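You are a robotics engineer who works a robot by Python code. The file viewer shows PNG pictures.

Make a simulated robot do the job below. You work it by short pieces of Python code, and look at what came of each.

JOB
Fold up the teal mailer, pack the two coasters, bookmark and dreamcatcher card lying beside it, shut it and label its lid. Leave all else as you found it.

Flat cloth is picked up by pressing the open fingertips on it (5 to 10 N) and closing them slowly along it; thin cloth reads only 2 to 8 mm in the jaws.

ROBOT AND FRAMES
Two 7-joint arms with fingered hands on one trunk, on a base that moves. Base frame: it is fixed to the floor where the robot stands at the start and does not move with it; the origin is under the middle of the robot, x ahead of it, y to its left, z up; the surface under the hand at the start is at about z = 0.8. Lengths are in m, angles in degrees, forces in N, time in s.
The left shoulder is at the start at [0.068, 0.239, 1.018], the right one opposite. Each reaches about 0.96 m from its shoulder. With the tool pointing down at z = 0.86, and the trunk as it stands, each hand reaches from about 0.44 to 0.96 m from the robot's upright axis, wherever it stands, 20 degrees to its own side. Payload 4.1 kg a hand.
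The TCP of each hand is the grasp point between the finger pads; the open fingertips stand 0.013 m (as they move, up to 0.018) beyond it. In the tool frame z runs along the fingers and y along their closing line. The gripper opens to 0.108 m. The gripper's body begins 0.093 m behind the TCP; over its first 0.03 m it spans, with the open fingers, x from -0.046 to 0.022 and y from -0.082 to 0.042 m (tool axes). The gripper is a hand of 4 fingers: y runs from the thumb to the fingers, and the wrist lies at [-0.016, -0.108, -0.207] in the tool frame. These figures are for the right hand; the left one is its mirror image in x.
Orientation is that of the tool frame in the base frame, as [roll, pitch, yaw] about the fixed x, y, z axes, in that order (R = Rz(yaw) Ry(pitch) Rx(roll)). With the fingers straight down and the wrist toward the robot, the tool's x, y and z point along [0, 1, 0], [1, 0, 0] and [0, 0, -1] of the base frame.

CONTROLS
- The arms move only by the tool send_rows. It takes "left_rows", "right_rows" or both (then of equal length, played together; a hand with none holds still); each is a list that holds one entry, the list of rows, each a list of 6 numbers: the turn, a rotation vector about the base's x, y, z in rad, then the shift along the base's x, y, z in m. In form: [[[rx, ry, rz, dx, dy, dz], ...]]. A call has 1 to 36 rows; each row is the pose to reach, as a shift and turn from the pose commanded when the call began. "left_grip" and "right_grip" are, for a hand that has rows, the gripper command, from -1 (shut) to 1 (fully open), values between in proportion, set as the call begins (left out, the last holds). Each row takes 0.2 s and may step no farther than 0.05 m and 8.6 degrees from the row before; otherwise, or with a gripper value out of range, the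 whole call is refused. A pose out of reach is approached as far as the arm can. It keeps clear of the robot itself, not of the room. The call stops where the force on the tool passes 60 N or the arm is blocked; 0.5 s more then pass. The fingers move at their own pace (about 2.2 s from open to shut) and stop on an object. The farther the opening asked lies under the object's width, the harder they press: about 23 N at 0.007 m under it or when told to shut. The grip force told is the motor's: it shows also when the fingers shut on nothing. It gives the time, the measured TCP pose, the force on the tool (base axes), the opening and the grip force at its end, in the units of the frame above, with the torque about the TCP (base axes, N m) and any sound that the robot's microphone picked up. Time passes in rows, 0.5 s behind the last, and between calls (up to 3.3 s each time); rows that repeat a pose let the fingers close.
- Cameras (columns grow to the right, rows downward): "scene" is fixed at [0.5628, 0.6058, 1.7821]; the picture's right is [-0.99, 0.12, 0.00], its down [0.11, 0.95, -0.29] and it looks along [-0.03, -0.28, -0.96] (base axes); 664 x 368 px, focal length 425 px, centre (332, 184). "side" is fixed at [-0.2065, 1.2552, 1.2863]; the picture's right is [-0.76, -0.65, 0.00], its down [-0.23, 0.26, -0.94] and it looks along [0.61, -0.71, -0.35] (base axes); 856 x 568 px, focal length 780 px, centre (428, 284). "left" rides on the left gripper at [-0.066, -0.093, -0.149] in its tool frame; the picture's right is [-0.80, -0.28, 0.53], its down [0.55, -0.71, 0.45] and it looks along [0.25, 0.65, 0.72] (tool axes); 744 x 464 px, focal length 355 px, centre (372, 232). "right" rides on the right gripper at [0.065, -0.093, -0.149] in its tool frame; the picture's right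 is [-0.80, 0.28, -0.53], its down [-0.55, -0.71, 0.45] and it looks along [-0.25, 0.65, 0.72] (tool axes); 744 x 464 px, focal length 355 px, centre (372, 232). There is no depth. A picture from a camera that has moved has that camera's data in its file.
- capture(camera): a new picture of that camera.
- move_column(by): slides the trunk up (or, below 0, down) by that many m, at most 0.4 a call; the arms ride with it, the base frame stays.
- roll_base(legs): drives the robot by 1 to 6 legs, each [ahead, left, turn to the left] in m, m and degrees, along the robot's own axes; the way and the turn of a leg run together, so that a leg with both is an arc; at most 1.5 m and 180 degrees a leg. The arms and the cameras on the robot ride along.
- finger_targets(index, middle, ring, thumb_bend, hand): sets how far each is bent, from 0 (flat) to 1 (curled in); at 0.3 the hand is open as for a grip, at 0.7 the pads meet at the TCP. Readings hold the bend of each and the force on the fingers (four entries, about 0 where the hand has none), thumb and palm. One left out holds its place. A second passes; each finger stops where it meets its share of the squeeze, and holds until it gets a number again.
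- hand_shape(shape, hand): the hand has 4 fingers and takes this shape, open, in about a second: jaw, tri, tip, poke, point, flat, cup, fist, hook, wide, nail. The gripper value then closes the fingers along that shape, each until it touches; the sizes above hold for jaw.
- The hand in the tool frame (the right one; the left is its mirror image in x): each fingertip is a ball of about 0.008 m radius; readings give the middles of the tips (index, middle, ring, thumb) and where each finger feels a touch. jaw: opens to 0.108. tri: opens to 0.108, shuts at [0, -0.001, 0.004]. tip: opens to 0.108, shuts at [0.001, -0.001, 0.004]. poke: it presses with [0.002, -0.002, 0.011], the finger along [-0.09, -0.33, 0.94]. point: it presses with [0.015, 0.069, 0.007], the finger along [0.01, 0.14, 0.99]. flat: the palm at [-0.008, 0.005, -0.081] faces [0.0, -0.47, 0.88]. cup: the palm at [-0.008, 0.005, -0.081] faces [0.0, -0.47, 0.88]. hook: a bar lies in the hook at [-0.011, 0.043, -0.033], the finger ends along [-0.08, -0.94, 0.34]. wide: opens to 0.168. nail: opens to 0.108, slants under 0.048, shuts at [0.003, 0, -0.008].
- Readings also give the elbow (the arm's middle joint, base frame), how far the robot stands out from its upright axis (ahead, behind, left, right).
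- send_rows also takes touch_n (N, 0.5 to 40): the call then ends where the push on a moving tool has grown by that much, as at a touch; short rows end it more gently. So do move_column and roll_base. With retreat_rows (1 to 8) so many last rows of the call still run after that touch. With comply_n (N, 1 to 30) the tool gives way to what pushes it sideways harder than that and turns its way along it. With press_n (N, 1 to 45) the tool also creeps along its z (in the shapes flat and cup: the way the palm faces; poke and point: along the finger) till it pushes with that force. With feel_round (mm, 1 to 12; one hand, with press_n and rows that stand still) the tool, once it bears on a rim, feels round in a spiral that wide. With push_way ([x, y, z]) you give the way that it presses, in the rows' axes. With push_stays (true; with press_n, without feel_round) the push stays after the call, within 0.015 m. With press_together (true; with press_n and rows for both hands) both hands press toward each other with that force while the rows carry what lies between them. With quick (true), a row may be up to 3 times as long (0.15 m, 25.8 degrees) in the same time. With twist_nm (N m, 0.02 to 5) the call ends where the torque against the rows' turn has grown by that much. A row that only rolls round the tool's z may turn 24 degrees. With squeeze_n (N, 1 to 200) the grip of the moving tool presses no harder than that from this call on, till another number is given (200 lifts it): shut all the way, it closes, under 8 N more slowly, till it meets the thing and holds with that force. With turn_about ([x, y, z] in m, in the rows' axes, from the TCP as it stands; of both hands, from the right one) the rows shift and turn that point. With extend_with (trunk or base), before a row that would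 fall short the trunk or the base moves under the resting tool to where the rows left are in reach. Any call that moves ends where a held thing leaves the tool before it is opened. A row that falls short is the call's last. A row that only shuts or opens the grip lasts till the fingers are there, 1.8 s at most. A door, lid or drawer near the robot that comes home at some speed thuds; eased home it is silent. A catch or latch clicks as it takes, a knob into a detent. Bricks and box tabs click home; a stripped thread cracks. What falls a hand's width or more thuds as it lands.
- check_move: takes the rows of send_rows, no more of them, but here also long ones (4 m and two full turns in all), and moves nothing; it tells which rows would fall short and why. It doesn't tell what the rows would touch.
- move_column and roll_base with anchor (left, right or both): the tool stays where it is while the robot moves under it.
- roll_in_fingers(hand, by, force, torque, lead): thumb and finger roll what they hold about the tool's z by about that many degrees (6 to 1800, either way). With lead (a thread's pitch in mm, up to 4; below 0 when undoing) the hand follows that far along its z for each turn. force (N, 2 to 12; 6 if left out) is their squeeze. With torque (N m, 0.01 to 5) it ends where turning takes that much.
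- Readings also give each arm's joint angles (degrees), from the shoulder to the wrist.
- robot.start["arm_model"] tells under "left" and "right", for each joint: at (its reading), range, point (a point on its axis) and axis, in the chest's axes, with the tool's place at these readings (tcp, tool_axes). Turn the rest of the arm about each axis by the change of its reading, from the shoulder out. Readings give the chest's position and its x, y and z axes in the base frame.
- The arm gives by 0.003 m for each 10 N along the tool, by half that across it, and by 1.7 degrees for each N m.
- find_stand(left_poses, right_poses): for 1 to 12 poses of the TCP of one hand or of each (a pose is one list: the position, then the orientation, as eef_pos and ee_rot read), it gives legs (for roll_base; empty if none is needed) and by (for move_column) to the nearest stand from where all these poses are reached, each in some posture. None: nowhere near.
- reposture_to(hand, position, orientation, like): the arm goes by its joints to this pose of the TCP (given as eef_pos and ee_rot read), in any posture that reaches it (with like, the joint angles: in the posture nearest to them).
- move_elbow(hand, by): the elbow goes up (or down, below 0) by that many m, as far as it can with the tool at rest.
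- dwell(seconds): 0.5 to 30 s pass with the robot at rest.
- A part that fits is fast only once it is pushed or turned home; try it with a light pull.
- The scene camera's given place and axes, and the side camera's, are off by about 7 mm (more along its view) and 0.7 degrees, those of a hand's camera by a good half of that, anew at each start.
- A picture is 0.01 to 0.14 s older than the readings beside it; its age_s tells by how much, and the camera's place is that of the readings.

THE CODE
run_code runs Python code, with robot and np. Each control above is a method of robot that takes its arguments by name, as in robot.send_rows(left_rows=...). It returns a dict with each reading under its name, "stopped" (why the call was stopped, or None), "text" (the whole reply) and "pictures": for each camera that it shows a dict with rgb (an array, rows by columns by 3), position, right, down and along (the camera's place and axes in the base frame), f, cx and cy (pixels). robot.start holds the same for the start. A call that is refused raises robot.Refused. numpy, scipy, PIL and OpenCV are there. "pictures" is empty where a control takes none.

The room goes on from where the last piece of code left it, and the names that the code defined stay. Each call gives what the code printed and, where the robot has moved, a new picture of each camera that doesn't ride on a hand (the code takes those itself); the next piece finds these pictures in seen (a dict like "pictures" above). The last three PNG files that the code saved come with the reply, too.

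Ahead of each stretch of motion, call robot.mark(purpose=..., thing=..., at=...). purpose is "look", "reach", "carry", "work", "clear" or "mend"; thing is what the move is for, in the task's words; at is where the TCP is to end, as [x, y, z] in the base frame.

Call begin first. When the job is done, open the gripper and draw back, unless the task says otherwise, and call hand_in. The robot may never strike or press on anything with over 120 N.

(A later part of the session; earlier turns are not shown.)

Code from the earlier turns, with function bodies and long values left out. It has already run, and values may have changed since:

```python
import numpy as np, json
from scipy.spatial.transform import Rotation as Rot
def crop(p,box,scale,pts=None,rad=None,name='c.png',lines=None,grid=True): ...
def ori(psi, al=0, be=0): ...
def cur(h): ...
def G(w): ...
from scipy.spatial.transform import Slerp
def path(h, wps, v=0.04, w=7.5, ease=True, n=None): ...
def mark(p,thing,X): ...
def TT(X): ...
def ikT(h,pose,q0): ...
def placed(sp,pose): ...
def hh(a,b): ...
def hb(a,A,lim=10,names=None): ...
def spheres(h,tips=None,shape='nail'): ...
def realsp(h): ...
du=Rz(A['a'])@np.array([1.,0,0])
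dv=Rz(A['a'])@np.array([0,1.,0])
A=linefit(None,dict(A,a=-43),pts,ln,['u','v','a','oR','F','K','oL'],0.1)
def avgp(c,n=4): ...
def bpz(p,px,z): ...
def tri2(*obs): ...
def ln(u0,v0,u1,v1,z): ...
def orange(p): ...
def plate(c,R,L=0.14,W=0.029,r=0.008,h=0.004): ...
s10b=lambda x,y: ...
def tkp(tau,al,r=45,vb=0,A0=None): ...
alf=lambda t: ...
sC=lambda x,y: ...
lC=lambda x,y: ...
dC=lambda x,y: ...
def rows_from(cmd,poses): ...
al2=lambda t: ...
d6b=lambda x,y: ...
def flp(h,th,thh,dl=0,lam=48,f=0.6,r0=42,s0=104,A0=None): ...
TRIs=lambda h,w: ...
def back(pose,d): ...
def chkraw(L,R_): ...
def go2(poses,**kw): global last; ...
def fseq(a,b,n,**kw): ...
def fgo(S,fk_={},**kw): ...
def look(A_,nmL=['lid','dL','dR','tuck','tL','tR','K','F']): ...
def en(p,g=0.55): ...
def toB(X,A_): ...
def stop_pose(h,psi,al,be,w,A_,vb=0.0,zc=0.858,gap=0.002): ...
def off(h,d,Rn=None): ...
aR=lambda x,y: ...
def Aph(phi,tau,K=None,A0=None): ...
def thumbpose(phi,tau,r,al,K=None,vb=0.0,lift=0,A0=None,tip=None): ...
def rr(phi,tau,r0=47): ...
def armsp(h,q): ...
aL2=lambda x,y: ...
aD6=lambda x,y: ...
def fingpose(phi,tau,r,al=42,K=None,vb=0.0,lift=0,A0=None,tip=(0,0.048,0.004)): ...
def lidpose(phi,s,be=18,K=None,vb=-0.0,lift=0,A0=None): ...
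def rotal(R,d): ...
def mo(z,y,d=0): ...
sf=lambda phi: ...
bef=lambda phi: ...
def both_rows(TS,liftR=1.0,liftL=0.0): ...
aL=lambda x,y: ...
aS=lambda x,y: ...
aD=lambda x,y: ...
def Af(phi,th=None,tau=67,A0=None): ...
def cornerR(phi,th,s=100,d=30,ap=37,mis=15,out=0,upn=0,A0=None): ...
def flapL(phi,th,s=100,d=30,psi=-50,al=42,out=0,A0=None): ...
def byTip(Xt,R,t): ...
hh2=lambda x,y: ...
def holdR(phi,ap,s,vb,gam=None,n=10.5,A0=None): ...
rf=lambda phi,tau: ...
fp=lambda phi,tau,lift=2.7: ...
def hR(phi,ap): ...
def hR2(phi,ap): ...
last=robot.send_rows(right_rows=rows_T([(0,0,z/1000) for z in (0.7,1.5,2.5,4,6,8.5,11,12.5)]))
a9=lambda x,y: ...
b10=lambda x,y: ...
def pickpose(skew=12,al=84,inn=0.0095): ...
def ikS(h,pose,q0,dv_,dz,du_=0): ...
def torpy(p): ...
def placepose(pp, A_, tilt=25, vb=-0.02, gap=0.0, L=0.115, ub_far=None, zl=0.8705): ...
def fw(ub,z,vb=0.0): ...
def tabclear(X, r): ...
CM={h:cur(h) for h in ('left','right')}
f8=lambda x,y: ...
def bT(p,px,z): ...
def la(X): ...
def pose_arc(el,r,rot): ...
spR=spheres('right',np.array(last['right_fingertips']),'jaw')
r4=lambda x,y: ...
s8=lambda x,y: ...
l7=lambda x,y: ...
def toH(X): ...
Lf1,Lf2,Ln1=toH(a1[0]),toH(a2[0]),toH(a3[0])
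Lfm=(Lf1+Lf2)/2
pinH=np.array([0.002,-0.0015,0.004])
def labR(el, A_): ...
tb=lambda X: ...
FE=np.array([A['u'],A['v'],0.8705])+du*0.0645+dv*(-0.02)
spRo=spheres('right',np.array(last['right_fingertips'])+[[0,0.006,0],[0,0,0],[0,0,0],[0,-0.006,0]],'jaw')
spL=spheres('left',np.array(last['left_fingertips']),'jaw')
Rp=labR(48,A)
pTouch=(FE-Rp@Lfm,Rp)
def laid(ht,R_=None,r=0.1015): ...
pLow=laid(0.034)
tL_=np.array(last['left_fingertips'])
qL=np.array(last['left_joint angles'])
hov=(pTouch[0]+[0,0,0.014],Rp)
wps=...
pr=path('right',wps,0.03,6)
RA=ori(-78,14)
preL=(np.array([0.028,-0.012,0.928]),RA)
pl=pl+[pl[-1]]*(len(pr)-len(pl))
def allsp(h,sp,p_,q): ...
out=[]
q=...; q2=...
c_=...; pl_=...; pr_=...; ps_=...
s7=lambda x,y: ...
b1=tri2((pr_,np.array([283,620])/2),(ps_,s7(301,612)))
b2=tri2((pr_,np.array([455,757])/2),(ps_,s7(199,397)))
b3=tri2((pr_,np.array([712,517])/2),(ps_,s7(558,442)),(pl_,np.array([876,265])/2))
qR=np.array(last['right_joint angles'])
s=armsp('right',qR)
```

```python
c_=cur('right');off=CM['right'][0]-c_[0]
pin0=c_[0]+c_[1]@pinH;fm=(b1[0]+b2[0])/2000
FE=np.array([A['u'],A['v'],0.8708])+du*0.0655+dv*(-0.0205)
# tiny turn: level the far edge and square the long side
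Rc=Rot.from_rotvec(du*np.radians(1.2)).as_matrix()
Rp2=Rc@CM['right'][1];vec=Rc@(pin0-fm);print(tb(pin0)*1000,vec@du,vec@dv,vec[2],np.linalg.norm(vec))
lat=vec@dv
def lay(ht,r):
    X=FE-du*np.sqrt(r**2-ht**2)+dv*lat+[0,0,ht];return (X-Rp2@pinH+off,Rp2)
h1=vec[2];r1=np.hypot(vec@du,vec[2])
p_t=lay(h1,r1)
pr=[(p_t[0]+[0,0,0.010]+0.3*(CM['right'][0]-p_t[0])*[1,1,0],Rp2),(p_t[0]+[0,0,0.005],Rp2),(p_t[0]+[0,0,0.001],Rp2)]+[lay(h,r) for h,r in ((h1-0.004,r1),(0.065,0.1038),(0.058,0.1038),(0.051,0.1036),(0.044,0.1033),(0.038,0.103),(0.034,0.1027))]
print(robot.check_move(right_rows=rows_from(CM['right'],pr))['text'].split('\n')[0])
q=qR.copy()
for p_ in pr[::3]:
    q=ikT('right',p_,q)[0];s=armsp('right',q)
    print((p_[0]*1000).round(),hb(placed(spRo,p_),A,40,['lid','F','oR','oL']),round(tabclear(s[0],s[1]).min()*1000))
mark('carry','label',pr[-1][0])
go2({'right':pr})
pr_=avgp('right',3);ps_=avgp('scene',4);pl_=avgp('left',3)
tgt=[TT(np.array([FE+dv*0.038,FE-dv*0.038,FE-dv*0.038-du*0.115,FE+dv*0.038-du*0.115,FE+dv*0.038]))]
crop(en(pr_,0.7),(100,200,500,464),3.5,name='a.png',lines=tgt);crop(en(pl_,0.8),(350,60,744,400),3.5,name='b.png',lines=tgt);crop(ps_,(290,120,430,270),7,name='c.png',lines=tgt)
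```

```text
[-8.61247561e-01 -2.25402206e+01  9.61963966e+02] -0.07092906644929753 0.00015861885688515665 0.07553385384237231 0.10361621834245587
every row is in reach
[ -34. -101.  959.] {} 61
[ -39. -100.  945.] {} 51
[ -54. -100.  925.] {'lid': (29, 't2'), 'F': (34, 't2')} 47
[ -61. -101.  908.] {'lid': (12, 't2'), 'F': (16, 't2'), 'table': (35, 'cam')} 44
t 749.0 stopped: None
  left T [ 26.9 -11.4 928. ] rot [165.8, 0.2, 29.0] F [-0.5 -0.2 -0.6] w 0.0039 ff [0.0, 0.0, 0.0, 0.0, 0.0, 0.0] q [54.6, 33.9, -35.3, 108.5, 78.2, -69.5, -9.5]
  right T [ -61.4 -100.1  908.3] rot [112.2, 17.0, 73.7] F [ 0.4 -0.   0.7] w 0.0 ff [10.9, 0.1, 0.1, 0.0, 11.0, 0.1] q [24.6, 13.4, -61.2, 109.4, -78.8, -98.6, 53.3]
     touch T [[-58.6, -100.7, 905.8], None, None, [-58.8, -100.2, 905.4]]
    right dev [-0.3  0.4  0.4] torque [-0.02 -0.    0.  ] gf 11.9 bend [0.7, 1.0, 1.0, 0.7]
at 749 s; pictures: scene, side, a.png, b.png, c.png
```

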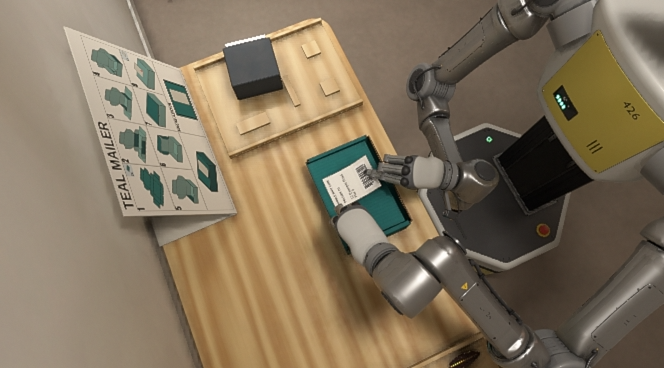

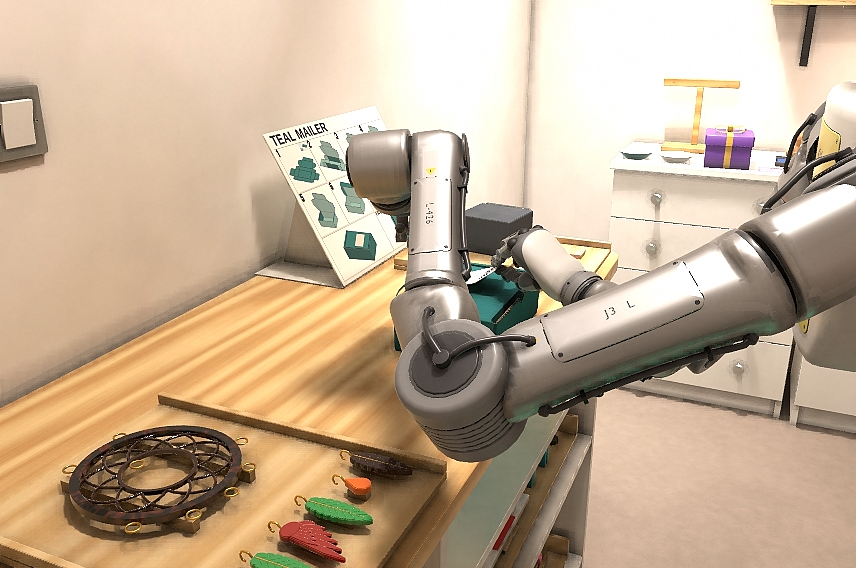

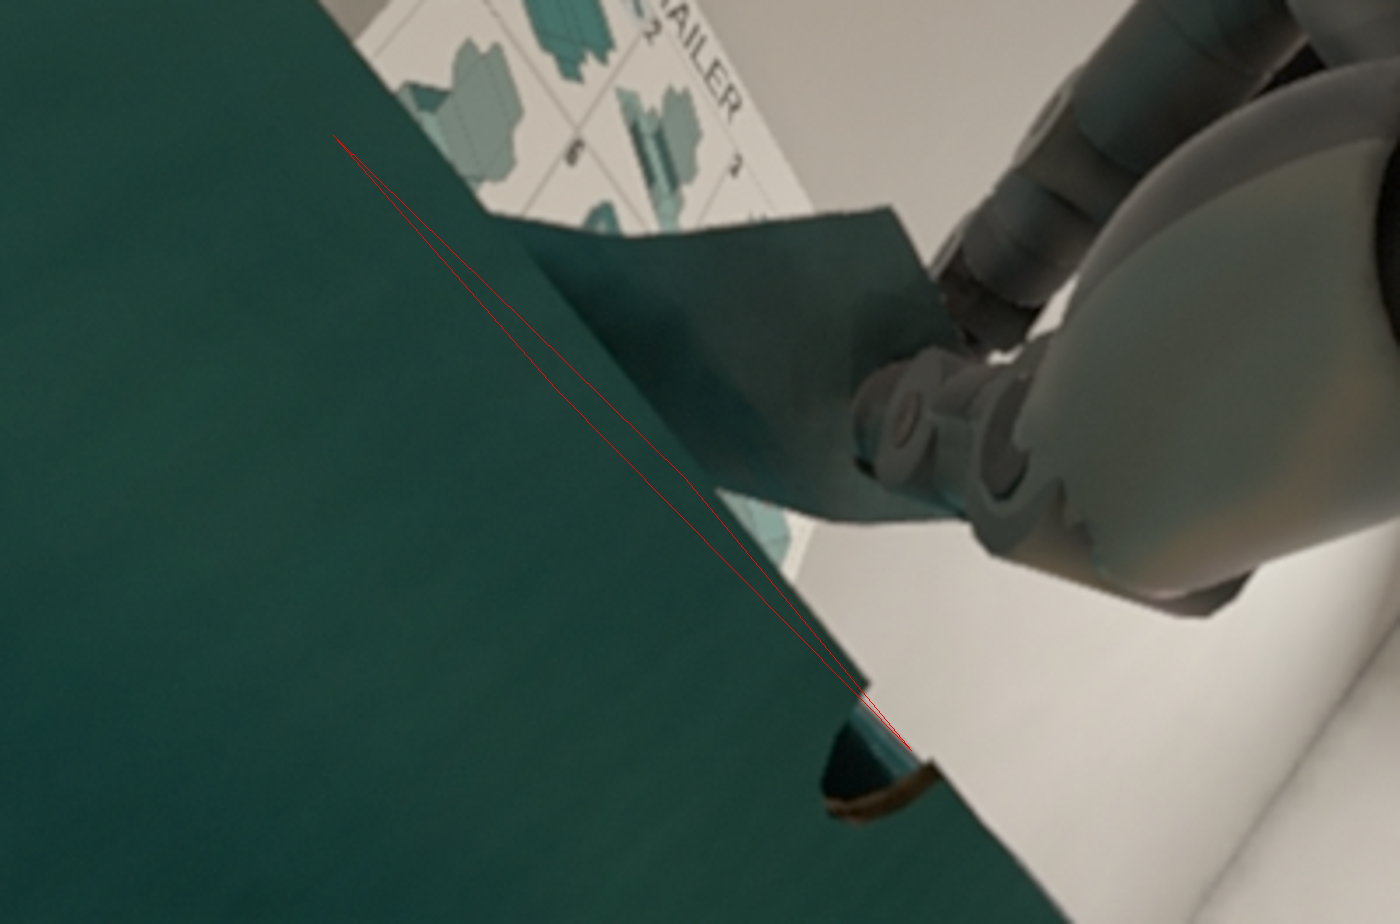

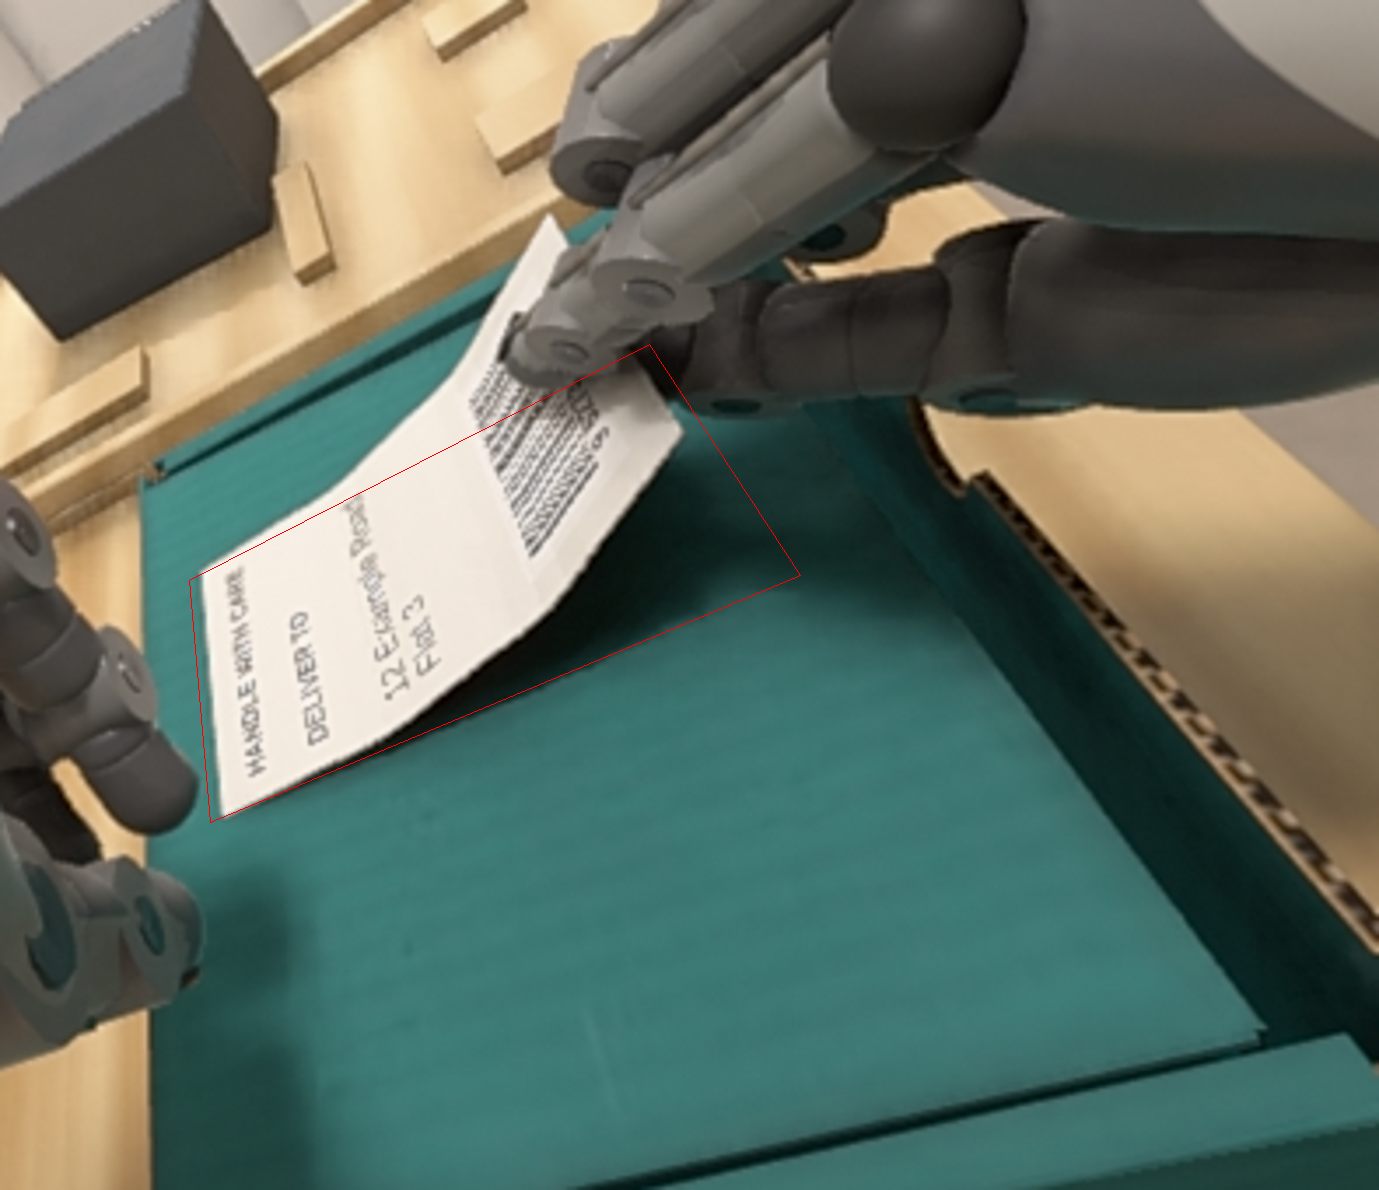

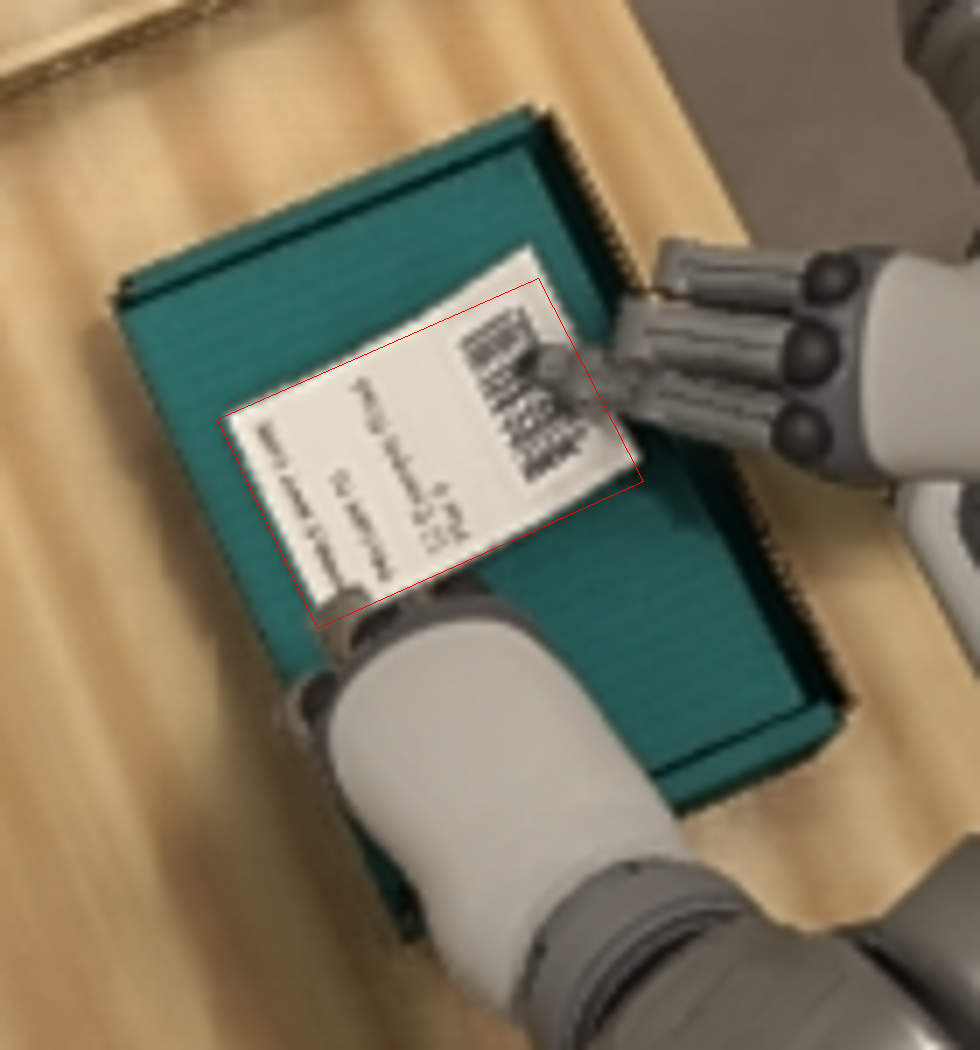

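```python
RA=ori(-80,7)
def onlab(ub,vb,z,R_=None):
    R_=RA if R_ is None else R_
    X=np.array([A['u'],A['v'],z])+du*ub+dv*vb;return (X-R_@np.array([0,0.002,0.004]),R_)
an=onlab(0.046,-0.0205,0.8712+0.008+0.006)
pl=path('left',[(an[0]+[0,0.02,0.022],RA),an],0.022,6)
print([hh(placed(spL,p_),realsp('right'))[0] for p_ in pl],hb(placed(spL,pl[-1]),A,20,['lid']))
mark('work','label',an[0]-[0,0,0.006])
go2({'left':pl})
go2({'left':[CM['left']]*6},press_n=8,push_way=[0,0,-1],push_stays=True)
ps_=avgp('scene',4);pl_=avgp('left',3)
crop(en(pl_,0.8),(330,60,744,464),3,name='b.png',lines=tgt);crop(ps_,(290,120,430,270),7,name='c.png',lines=tgt)
```

```text
[83, 72, 63, 56, 54, 55, 57] {'lid': (8, 'm3')}
t 750.8 stopped: None
  left T [ 19.4 -99.1 888.6] rot [173.1, 0.2, 26.8] F [ 1.   0.4 -0.8] w 0.0039 ff [0.1, 0.0, 0.1, 0.0, 0.1, 0.0] q [60.7, 23.6, -45.2, 100.8, 70.9, -70.9, -5.6]
  right T [ -61.5 -100.5  908.5] rot [112.3, 17.0, 73.7] F [ 0.1  0.3 -0.8] w 0.0 ff [10.9, 0.0, 0.0, 0.1, 11.1, 0.0] q [24.7, 13.4, -61.1, 109.4, -78.8, -98.6, 53.3]
     touch T [[-58.9, -100.4, 905.6], None, None, [-58.7, -100.5, 904.9]]
    left dev [-0.9 -0.2 -0.3] torque [-0.02  0.01 -0.02] gf 0.1 bend [0.68, 0.68, 0.95, 0.68]
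t 752.2 stopped: None
  left T [ 18.6 -98.3 885.4] rot [173.1, 0.1, 26.8] F [-0.2  2.2  7.8] w 0.0041 ff [0.0, 0.0, 0.0, 0.0, 8.8, 0.0] q [60.4, 23.6, -45.4, 100.7, 70.6, -70.6, -5.9]
     touch T [None, None, None, [12.5, -87.3, 871.0]]
  right T [ -61.7 -100.1  908.6] rot [112.3, 17.0, 73.8] F [-0.3 -0.3 -0.3] w 0.0 ff [10.9, 0.1, 0.0, 0.0, 10.9, 0.0] q [24.7, 13.4, -61.1, 109.4, -78.8, -98.6, 53.4]
     touch T [[-58.0, -100.5, 905.5], None, None, [-59.7, -99.6, 905.1]]
  >> left_still pressing with: 8
    left dev [-1.8  0.6 -3.5] torque [0.13 0.04 0.02] gf 0.0 bend [0.68, 0.68, 0.95, 0.68]
at 752 s; pictures: scene, side, b.png, c.png
```

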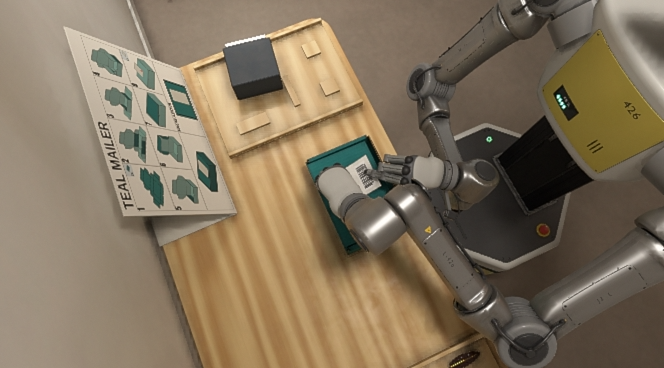

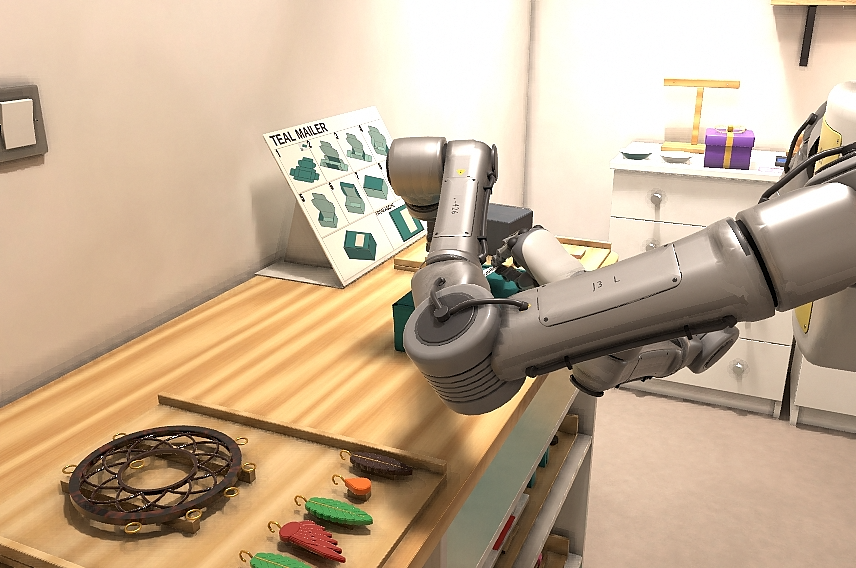

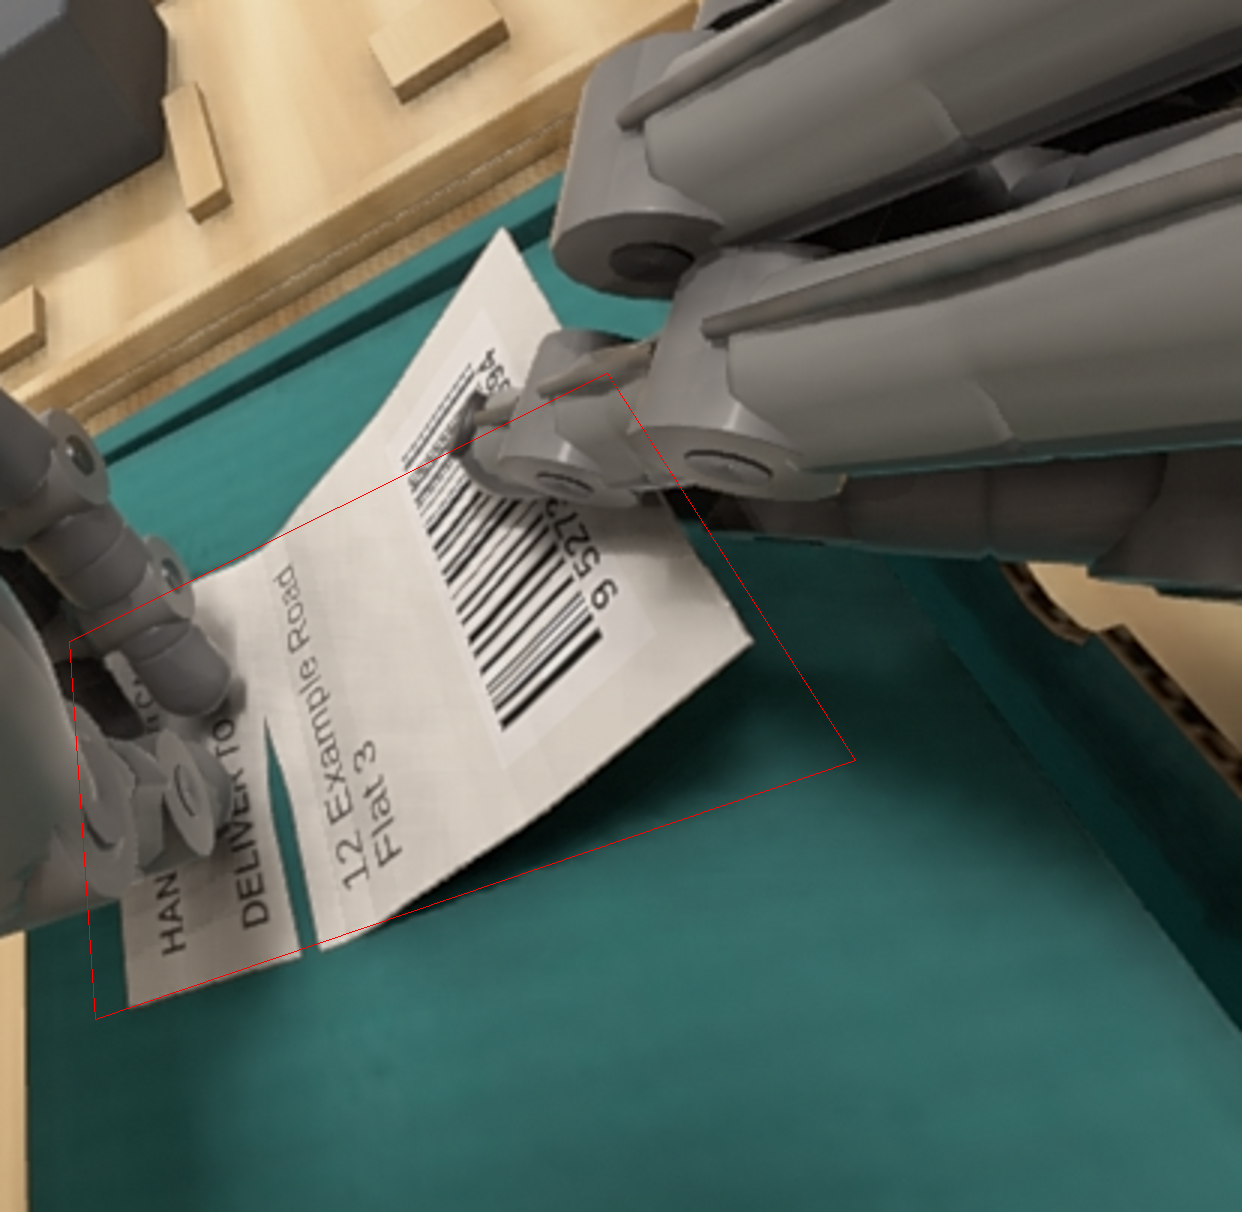

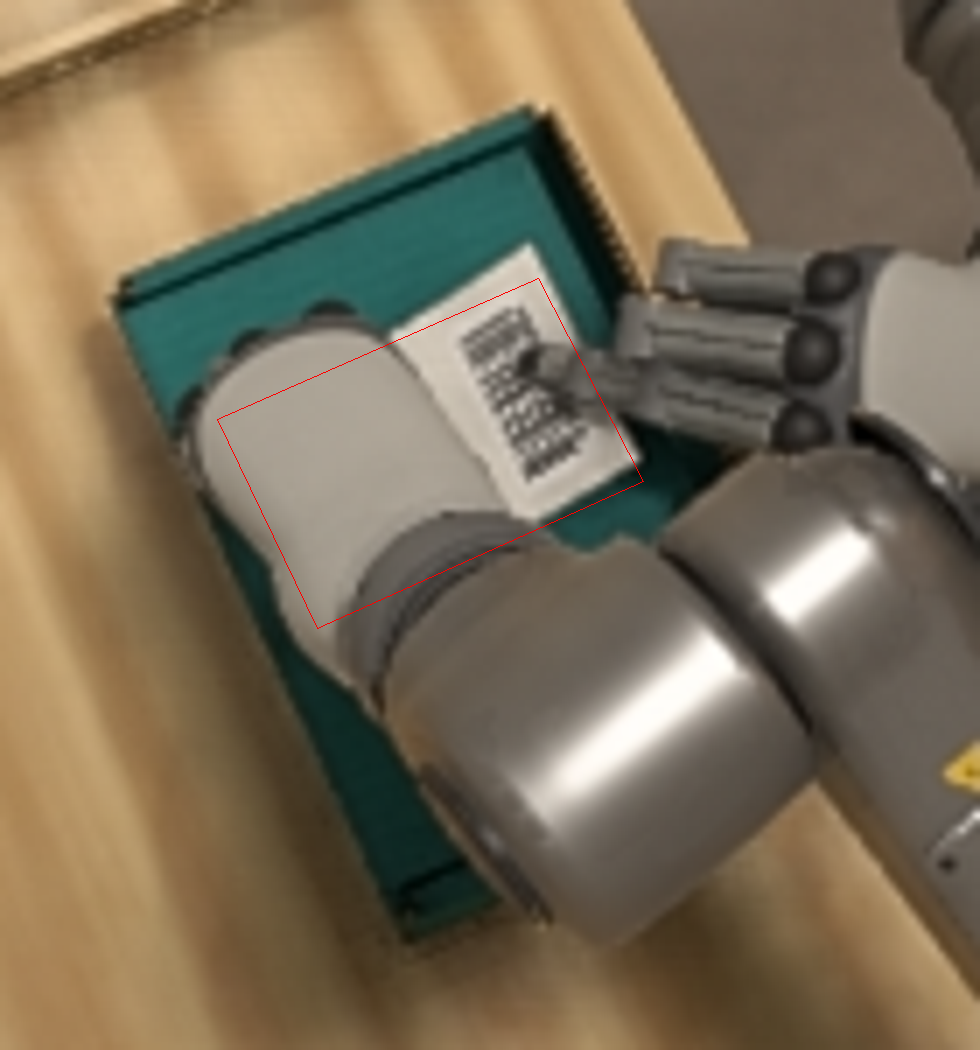

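```python
c0=CM['right']
pr=[(c0[0]+[0,0,0.001],c0[1]),(c0[0]+[-0.002,0,0.001],c0[1]),(c0[0]+[-0.010,0.001,0.001],c0[1]),(c0[0]+[-0.022,0.002,0.002],c0[1]),(c0[0]+[-0.036,0.0,0.008],c0[1]),(c0[0]+[-0.050,-0.008,0.018],c0[1]),(c0[0]+[-0.058,-0.02,0.026],c0[1])]
print(robot.check_move(right_rows=rows_from(CM['right'],pr))['text'].split('\n')[0])
spRo=spheres('right',np.array([[0.001,0.015,0.004],[-0.0107,-0.0037,-0.0517],[-0.0273,-0.0083,-0.0595],[-0.001,-0.016,0.0033]]),'jaw')
print([(hb(placed(spRo,p_),A,25,['lid','F','oR','oL']),hh(placed(spRo,p_),realsp('left'))[0]) for p_ in pr])
mark('clear','label',pr[-1][0])
go2({'right':pr},right_grip=G(0.014))
ps_=avgp('scene',4);pl_=avgp('left',3);pr_=avgp('right',3)
crop(en(pr_,0.7),(100,150,500,464),3,name='a.png');crop(en(pl_,0.8),(330,60,744,464),3,name='b.png',lines=tgt);crop(ps_,(290,120,430,270),7,name='c.png',lines=tgt)
```

```text
every row is in reach
[({'lid': (12, 't2'), 'F': (15, 't2')}, 50), ({'lid': (12, 't2'), 'F': (14, 't2')}, 52), ({'lid': (13, 't2'), 'F': (9, 't2')}, 60), ({'lid': (18, 't3'), 'F': (10, 't2')}, 66), ({'F': (20, 't3')}, 72), ({}, 82), ({}, 92)]
t 754.2 stopped: None
  left T [  18.4 -100.1  885.1] rot [173.1, 0.1, 26.8] F [ 0.3 -0.4  7.6] w 0.0032 ff [0.0, 0.0, 0.0, 0.0, 7.8, 0.1] q [60.4, 23.6, -45.4, 100.6, 70.7, -70.6, -5.9]
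     touch T [None, None, None, [12.4, -88.7, 870.4]]
  right T [-118.8 -119.8  931.5] rot [112.2, 16.9, 73.8] F [-0.   0.3 -0.6] w 0.0182 ff [0.0, 0.0, 0.0, 0.0, 1.0, 0.1] q [18.6, 13.2, -61.7, 120.2, -84.9, -97.6, 44.9]
     touch T [None, None, None, [-123.3, -121.8, 921.2]]
  >> left_still pressing with: 8
    right dev [ 0.2  0.7 -2.4] torque [-0.03  0.02 -0.01] gf 0.0 bend [0.64, 0.93, 0.95, 0.62]
at 754 s; pictures: scene, side, a.png, b.png, c.png
```

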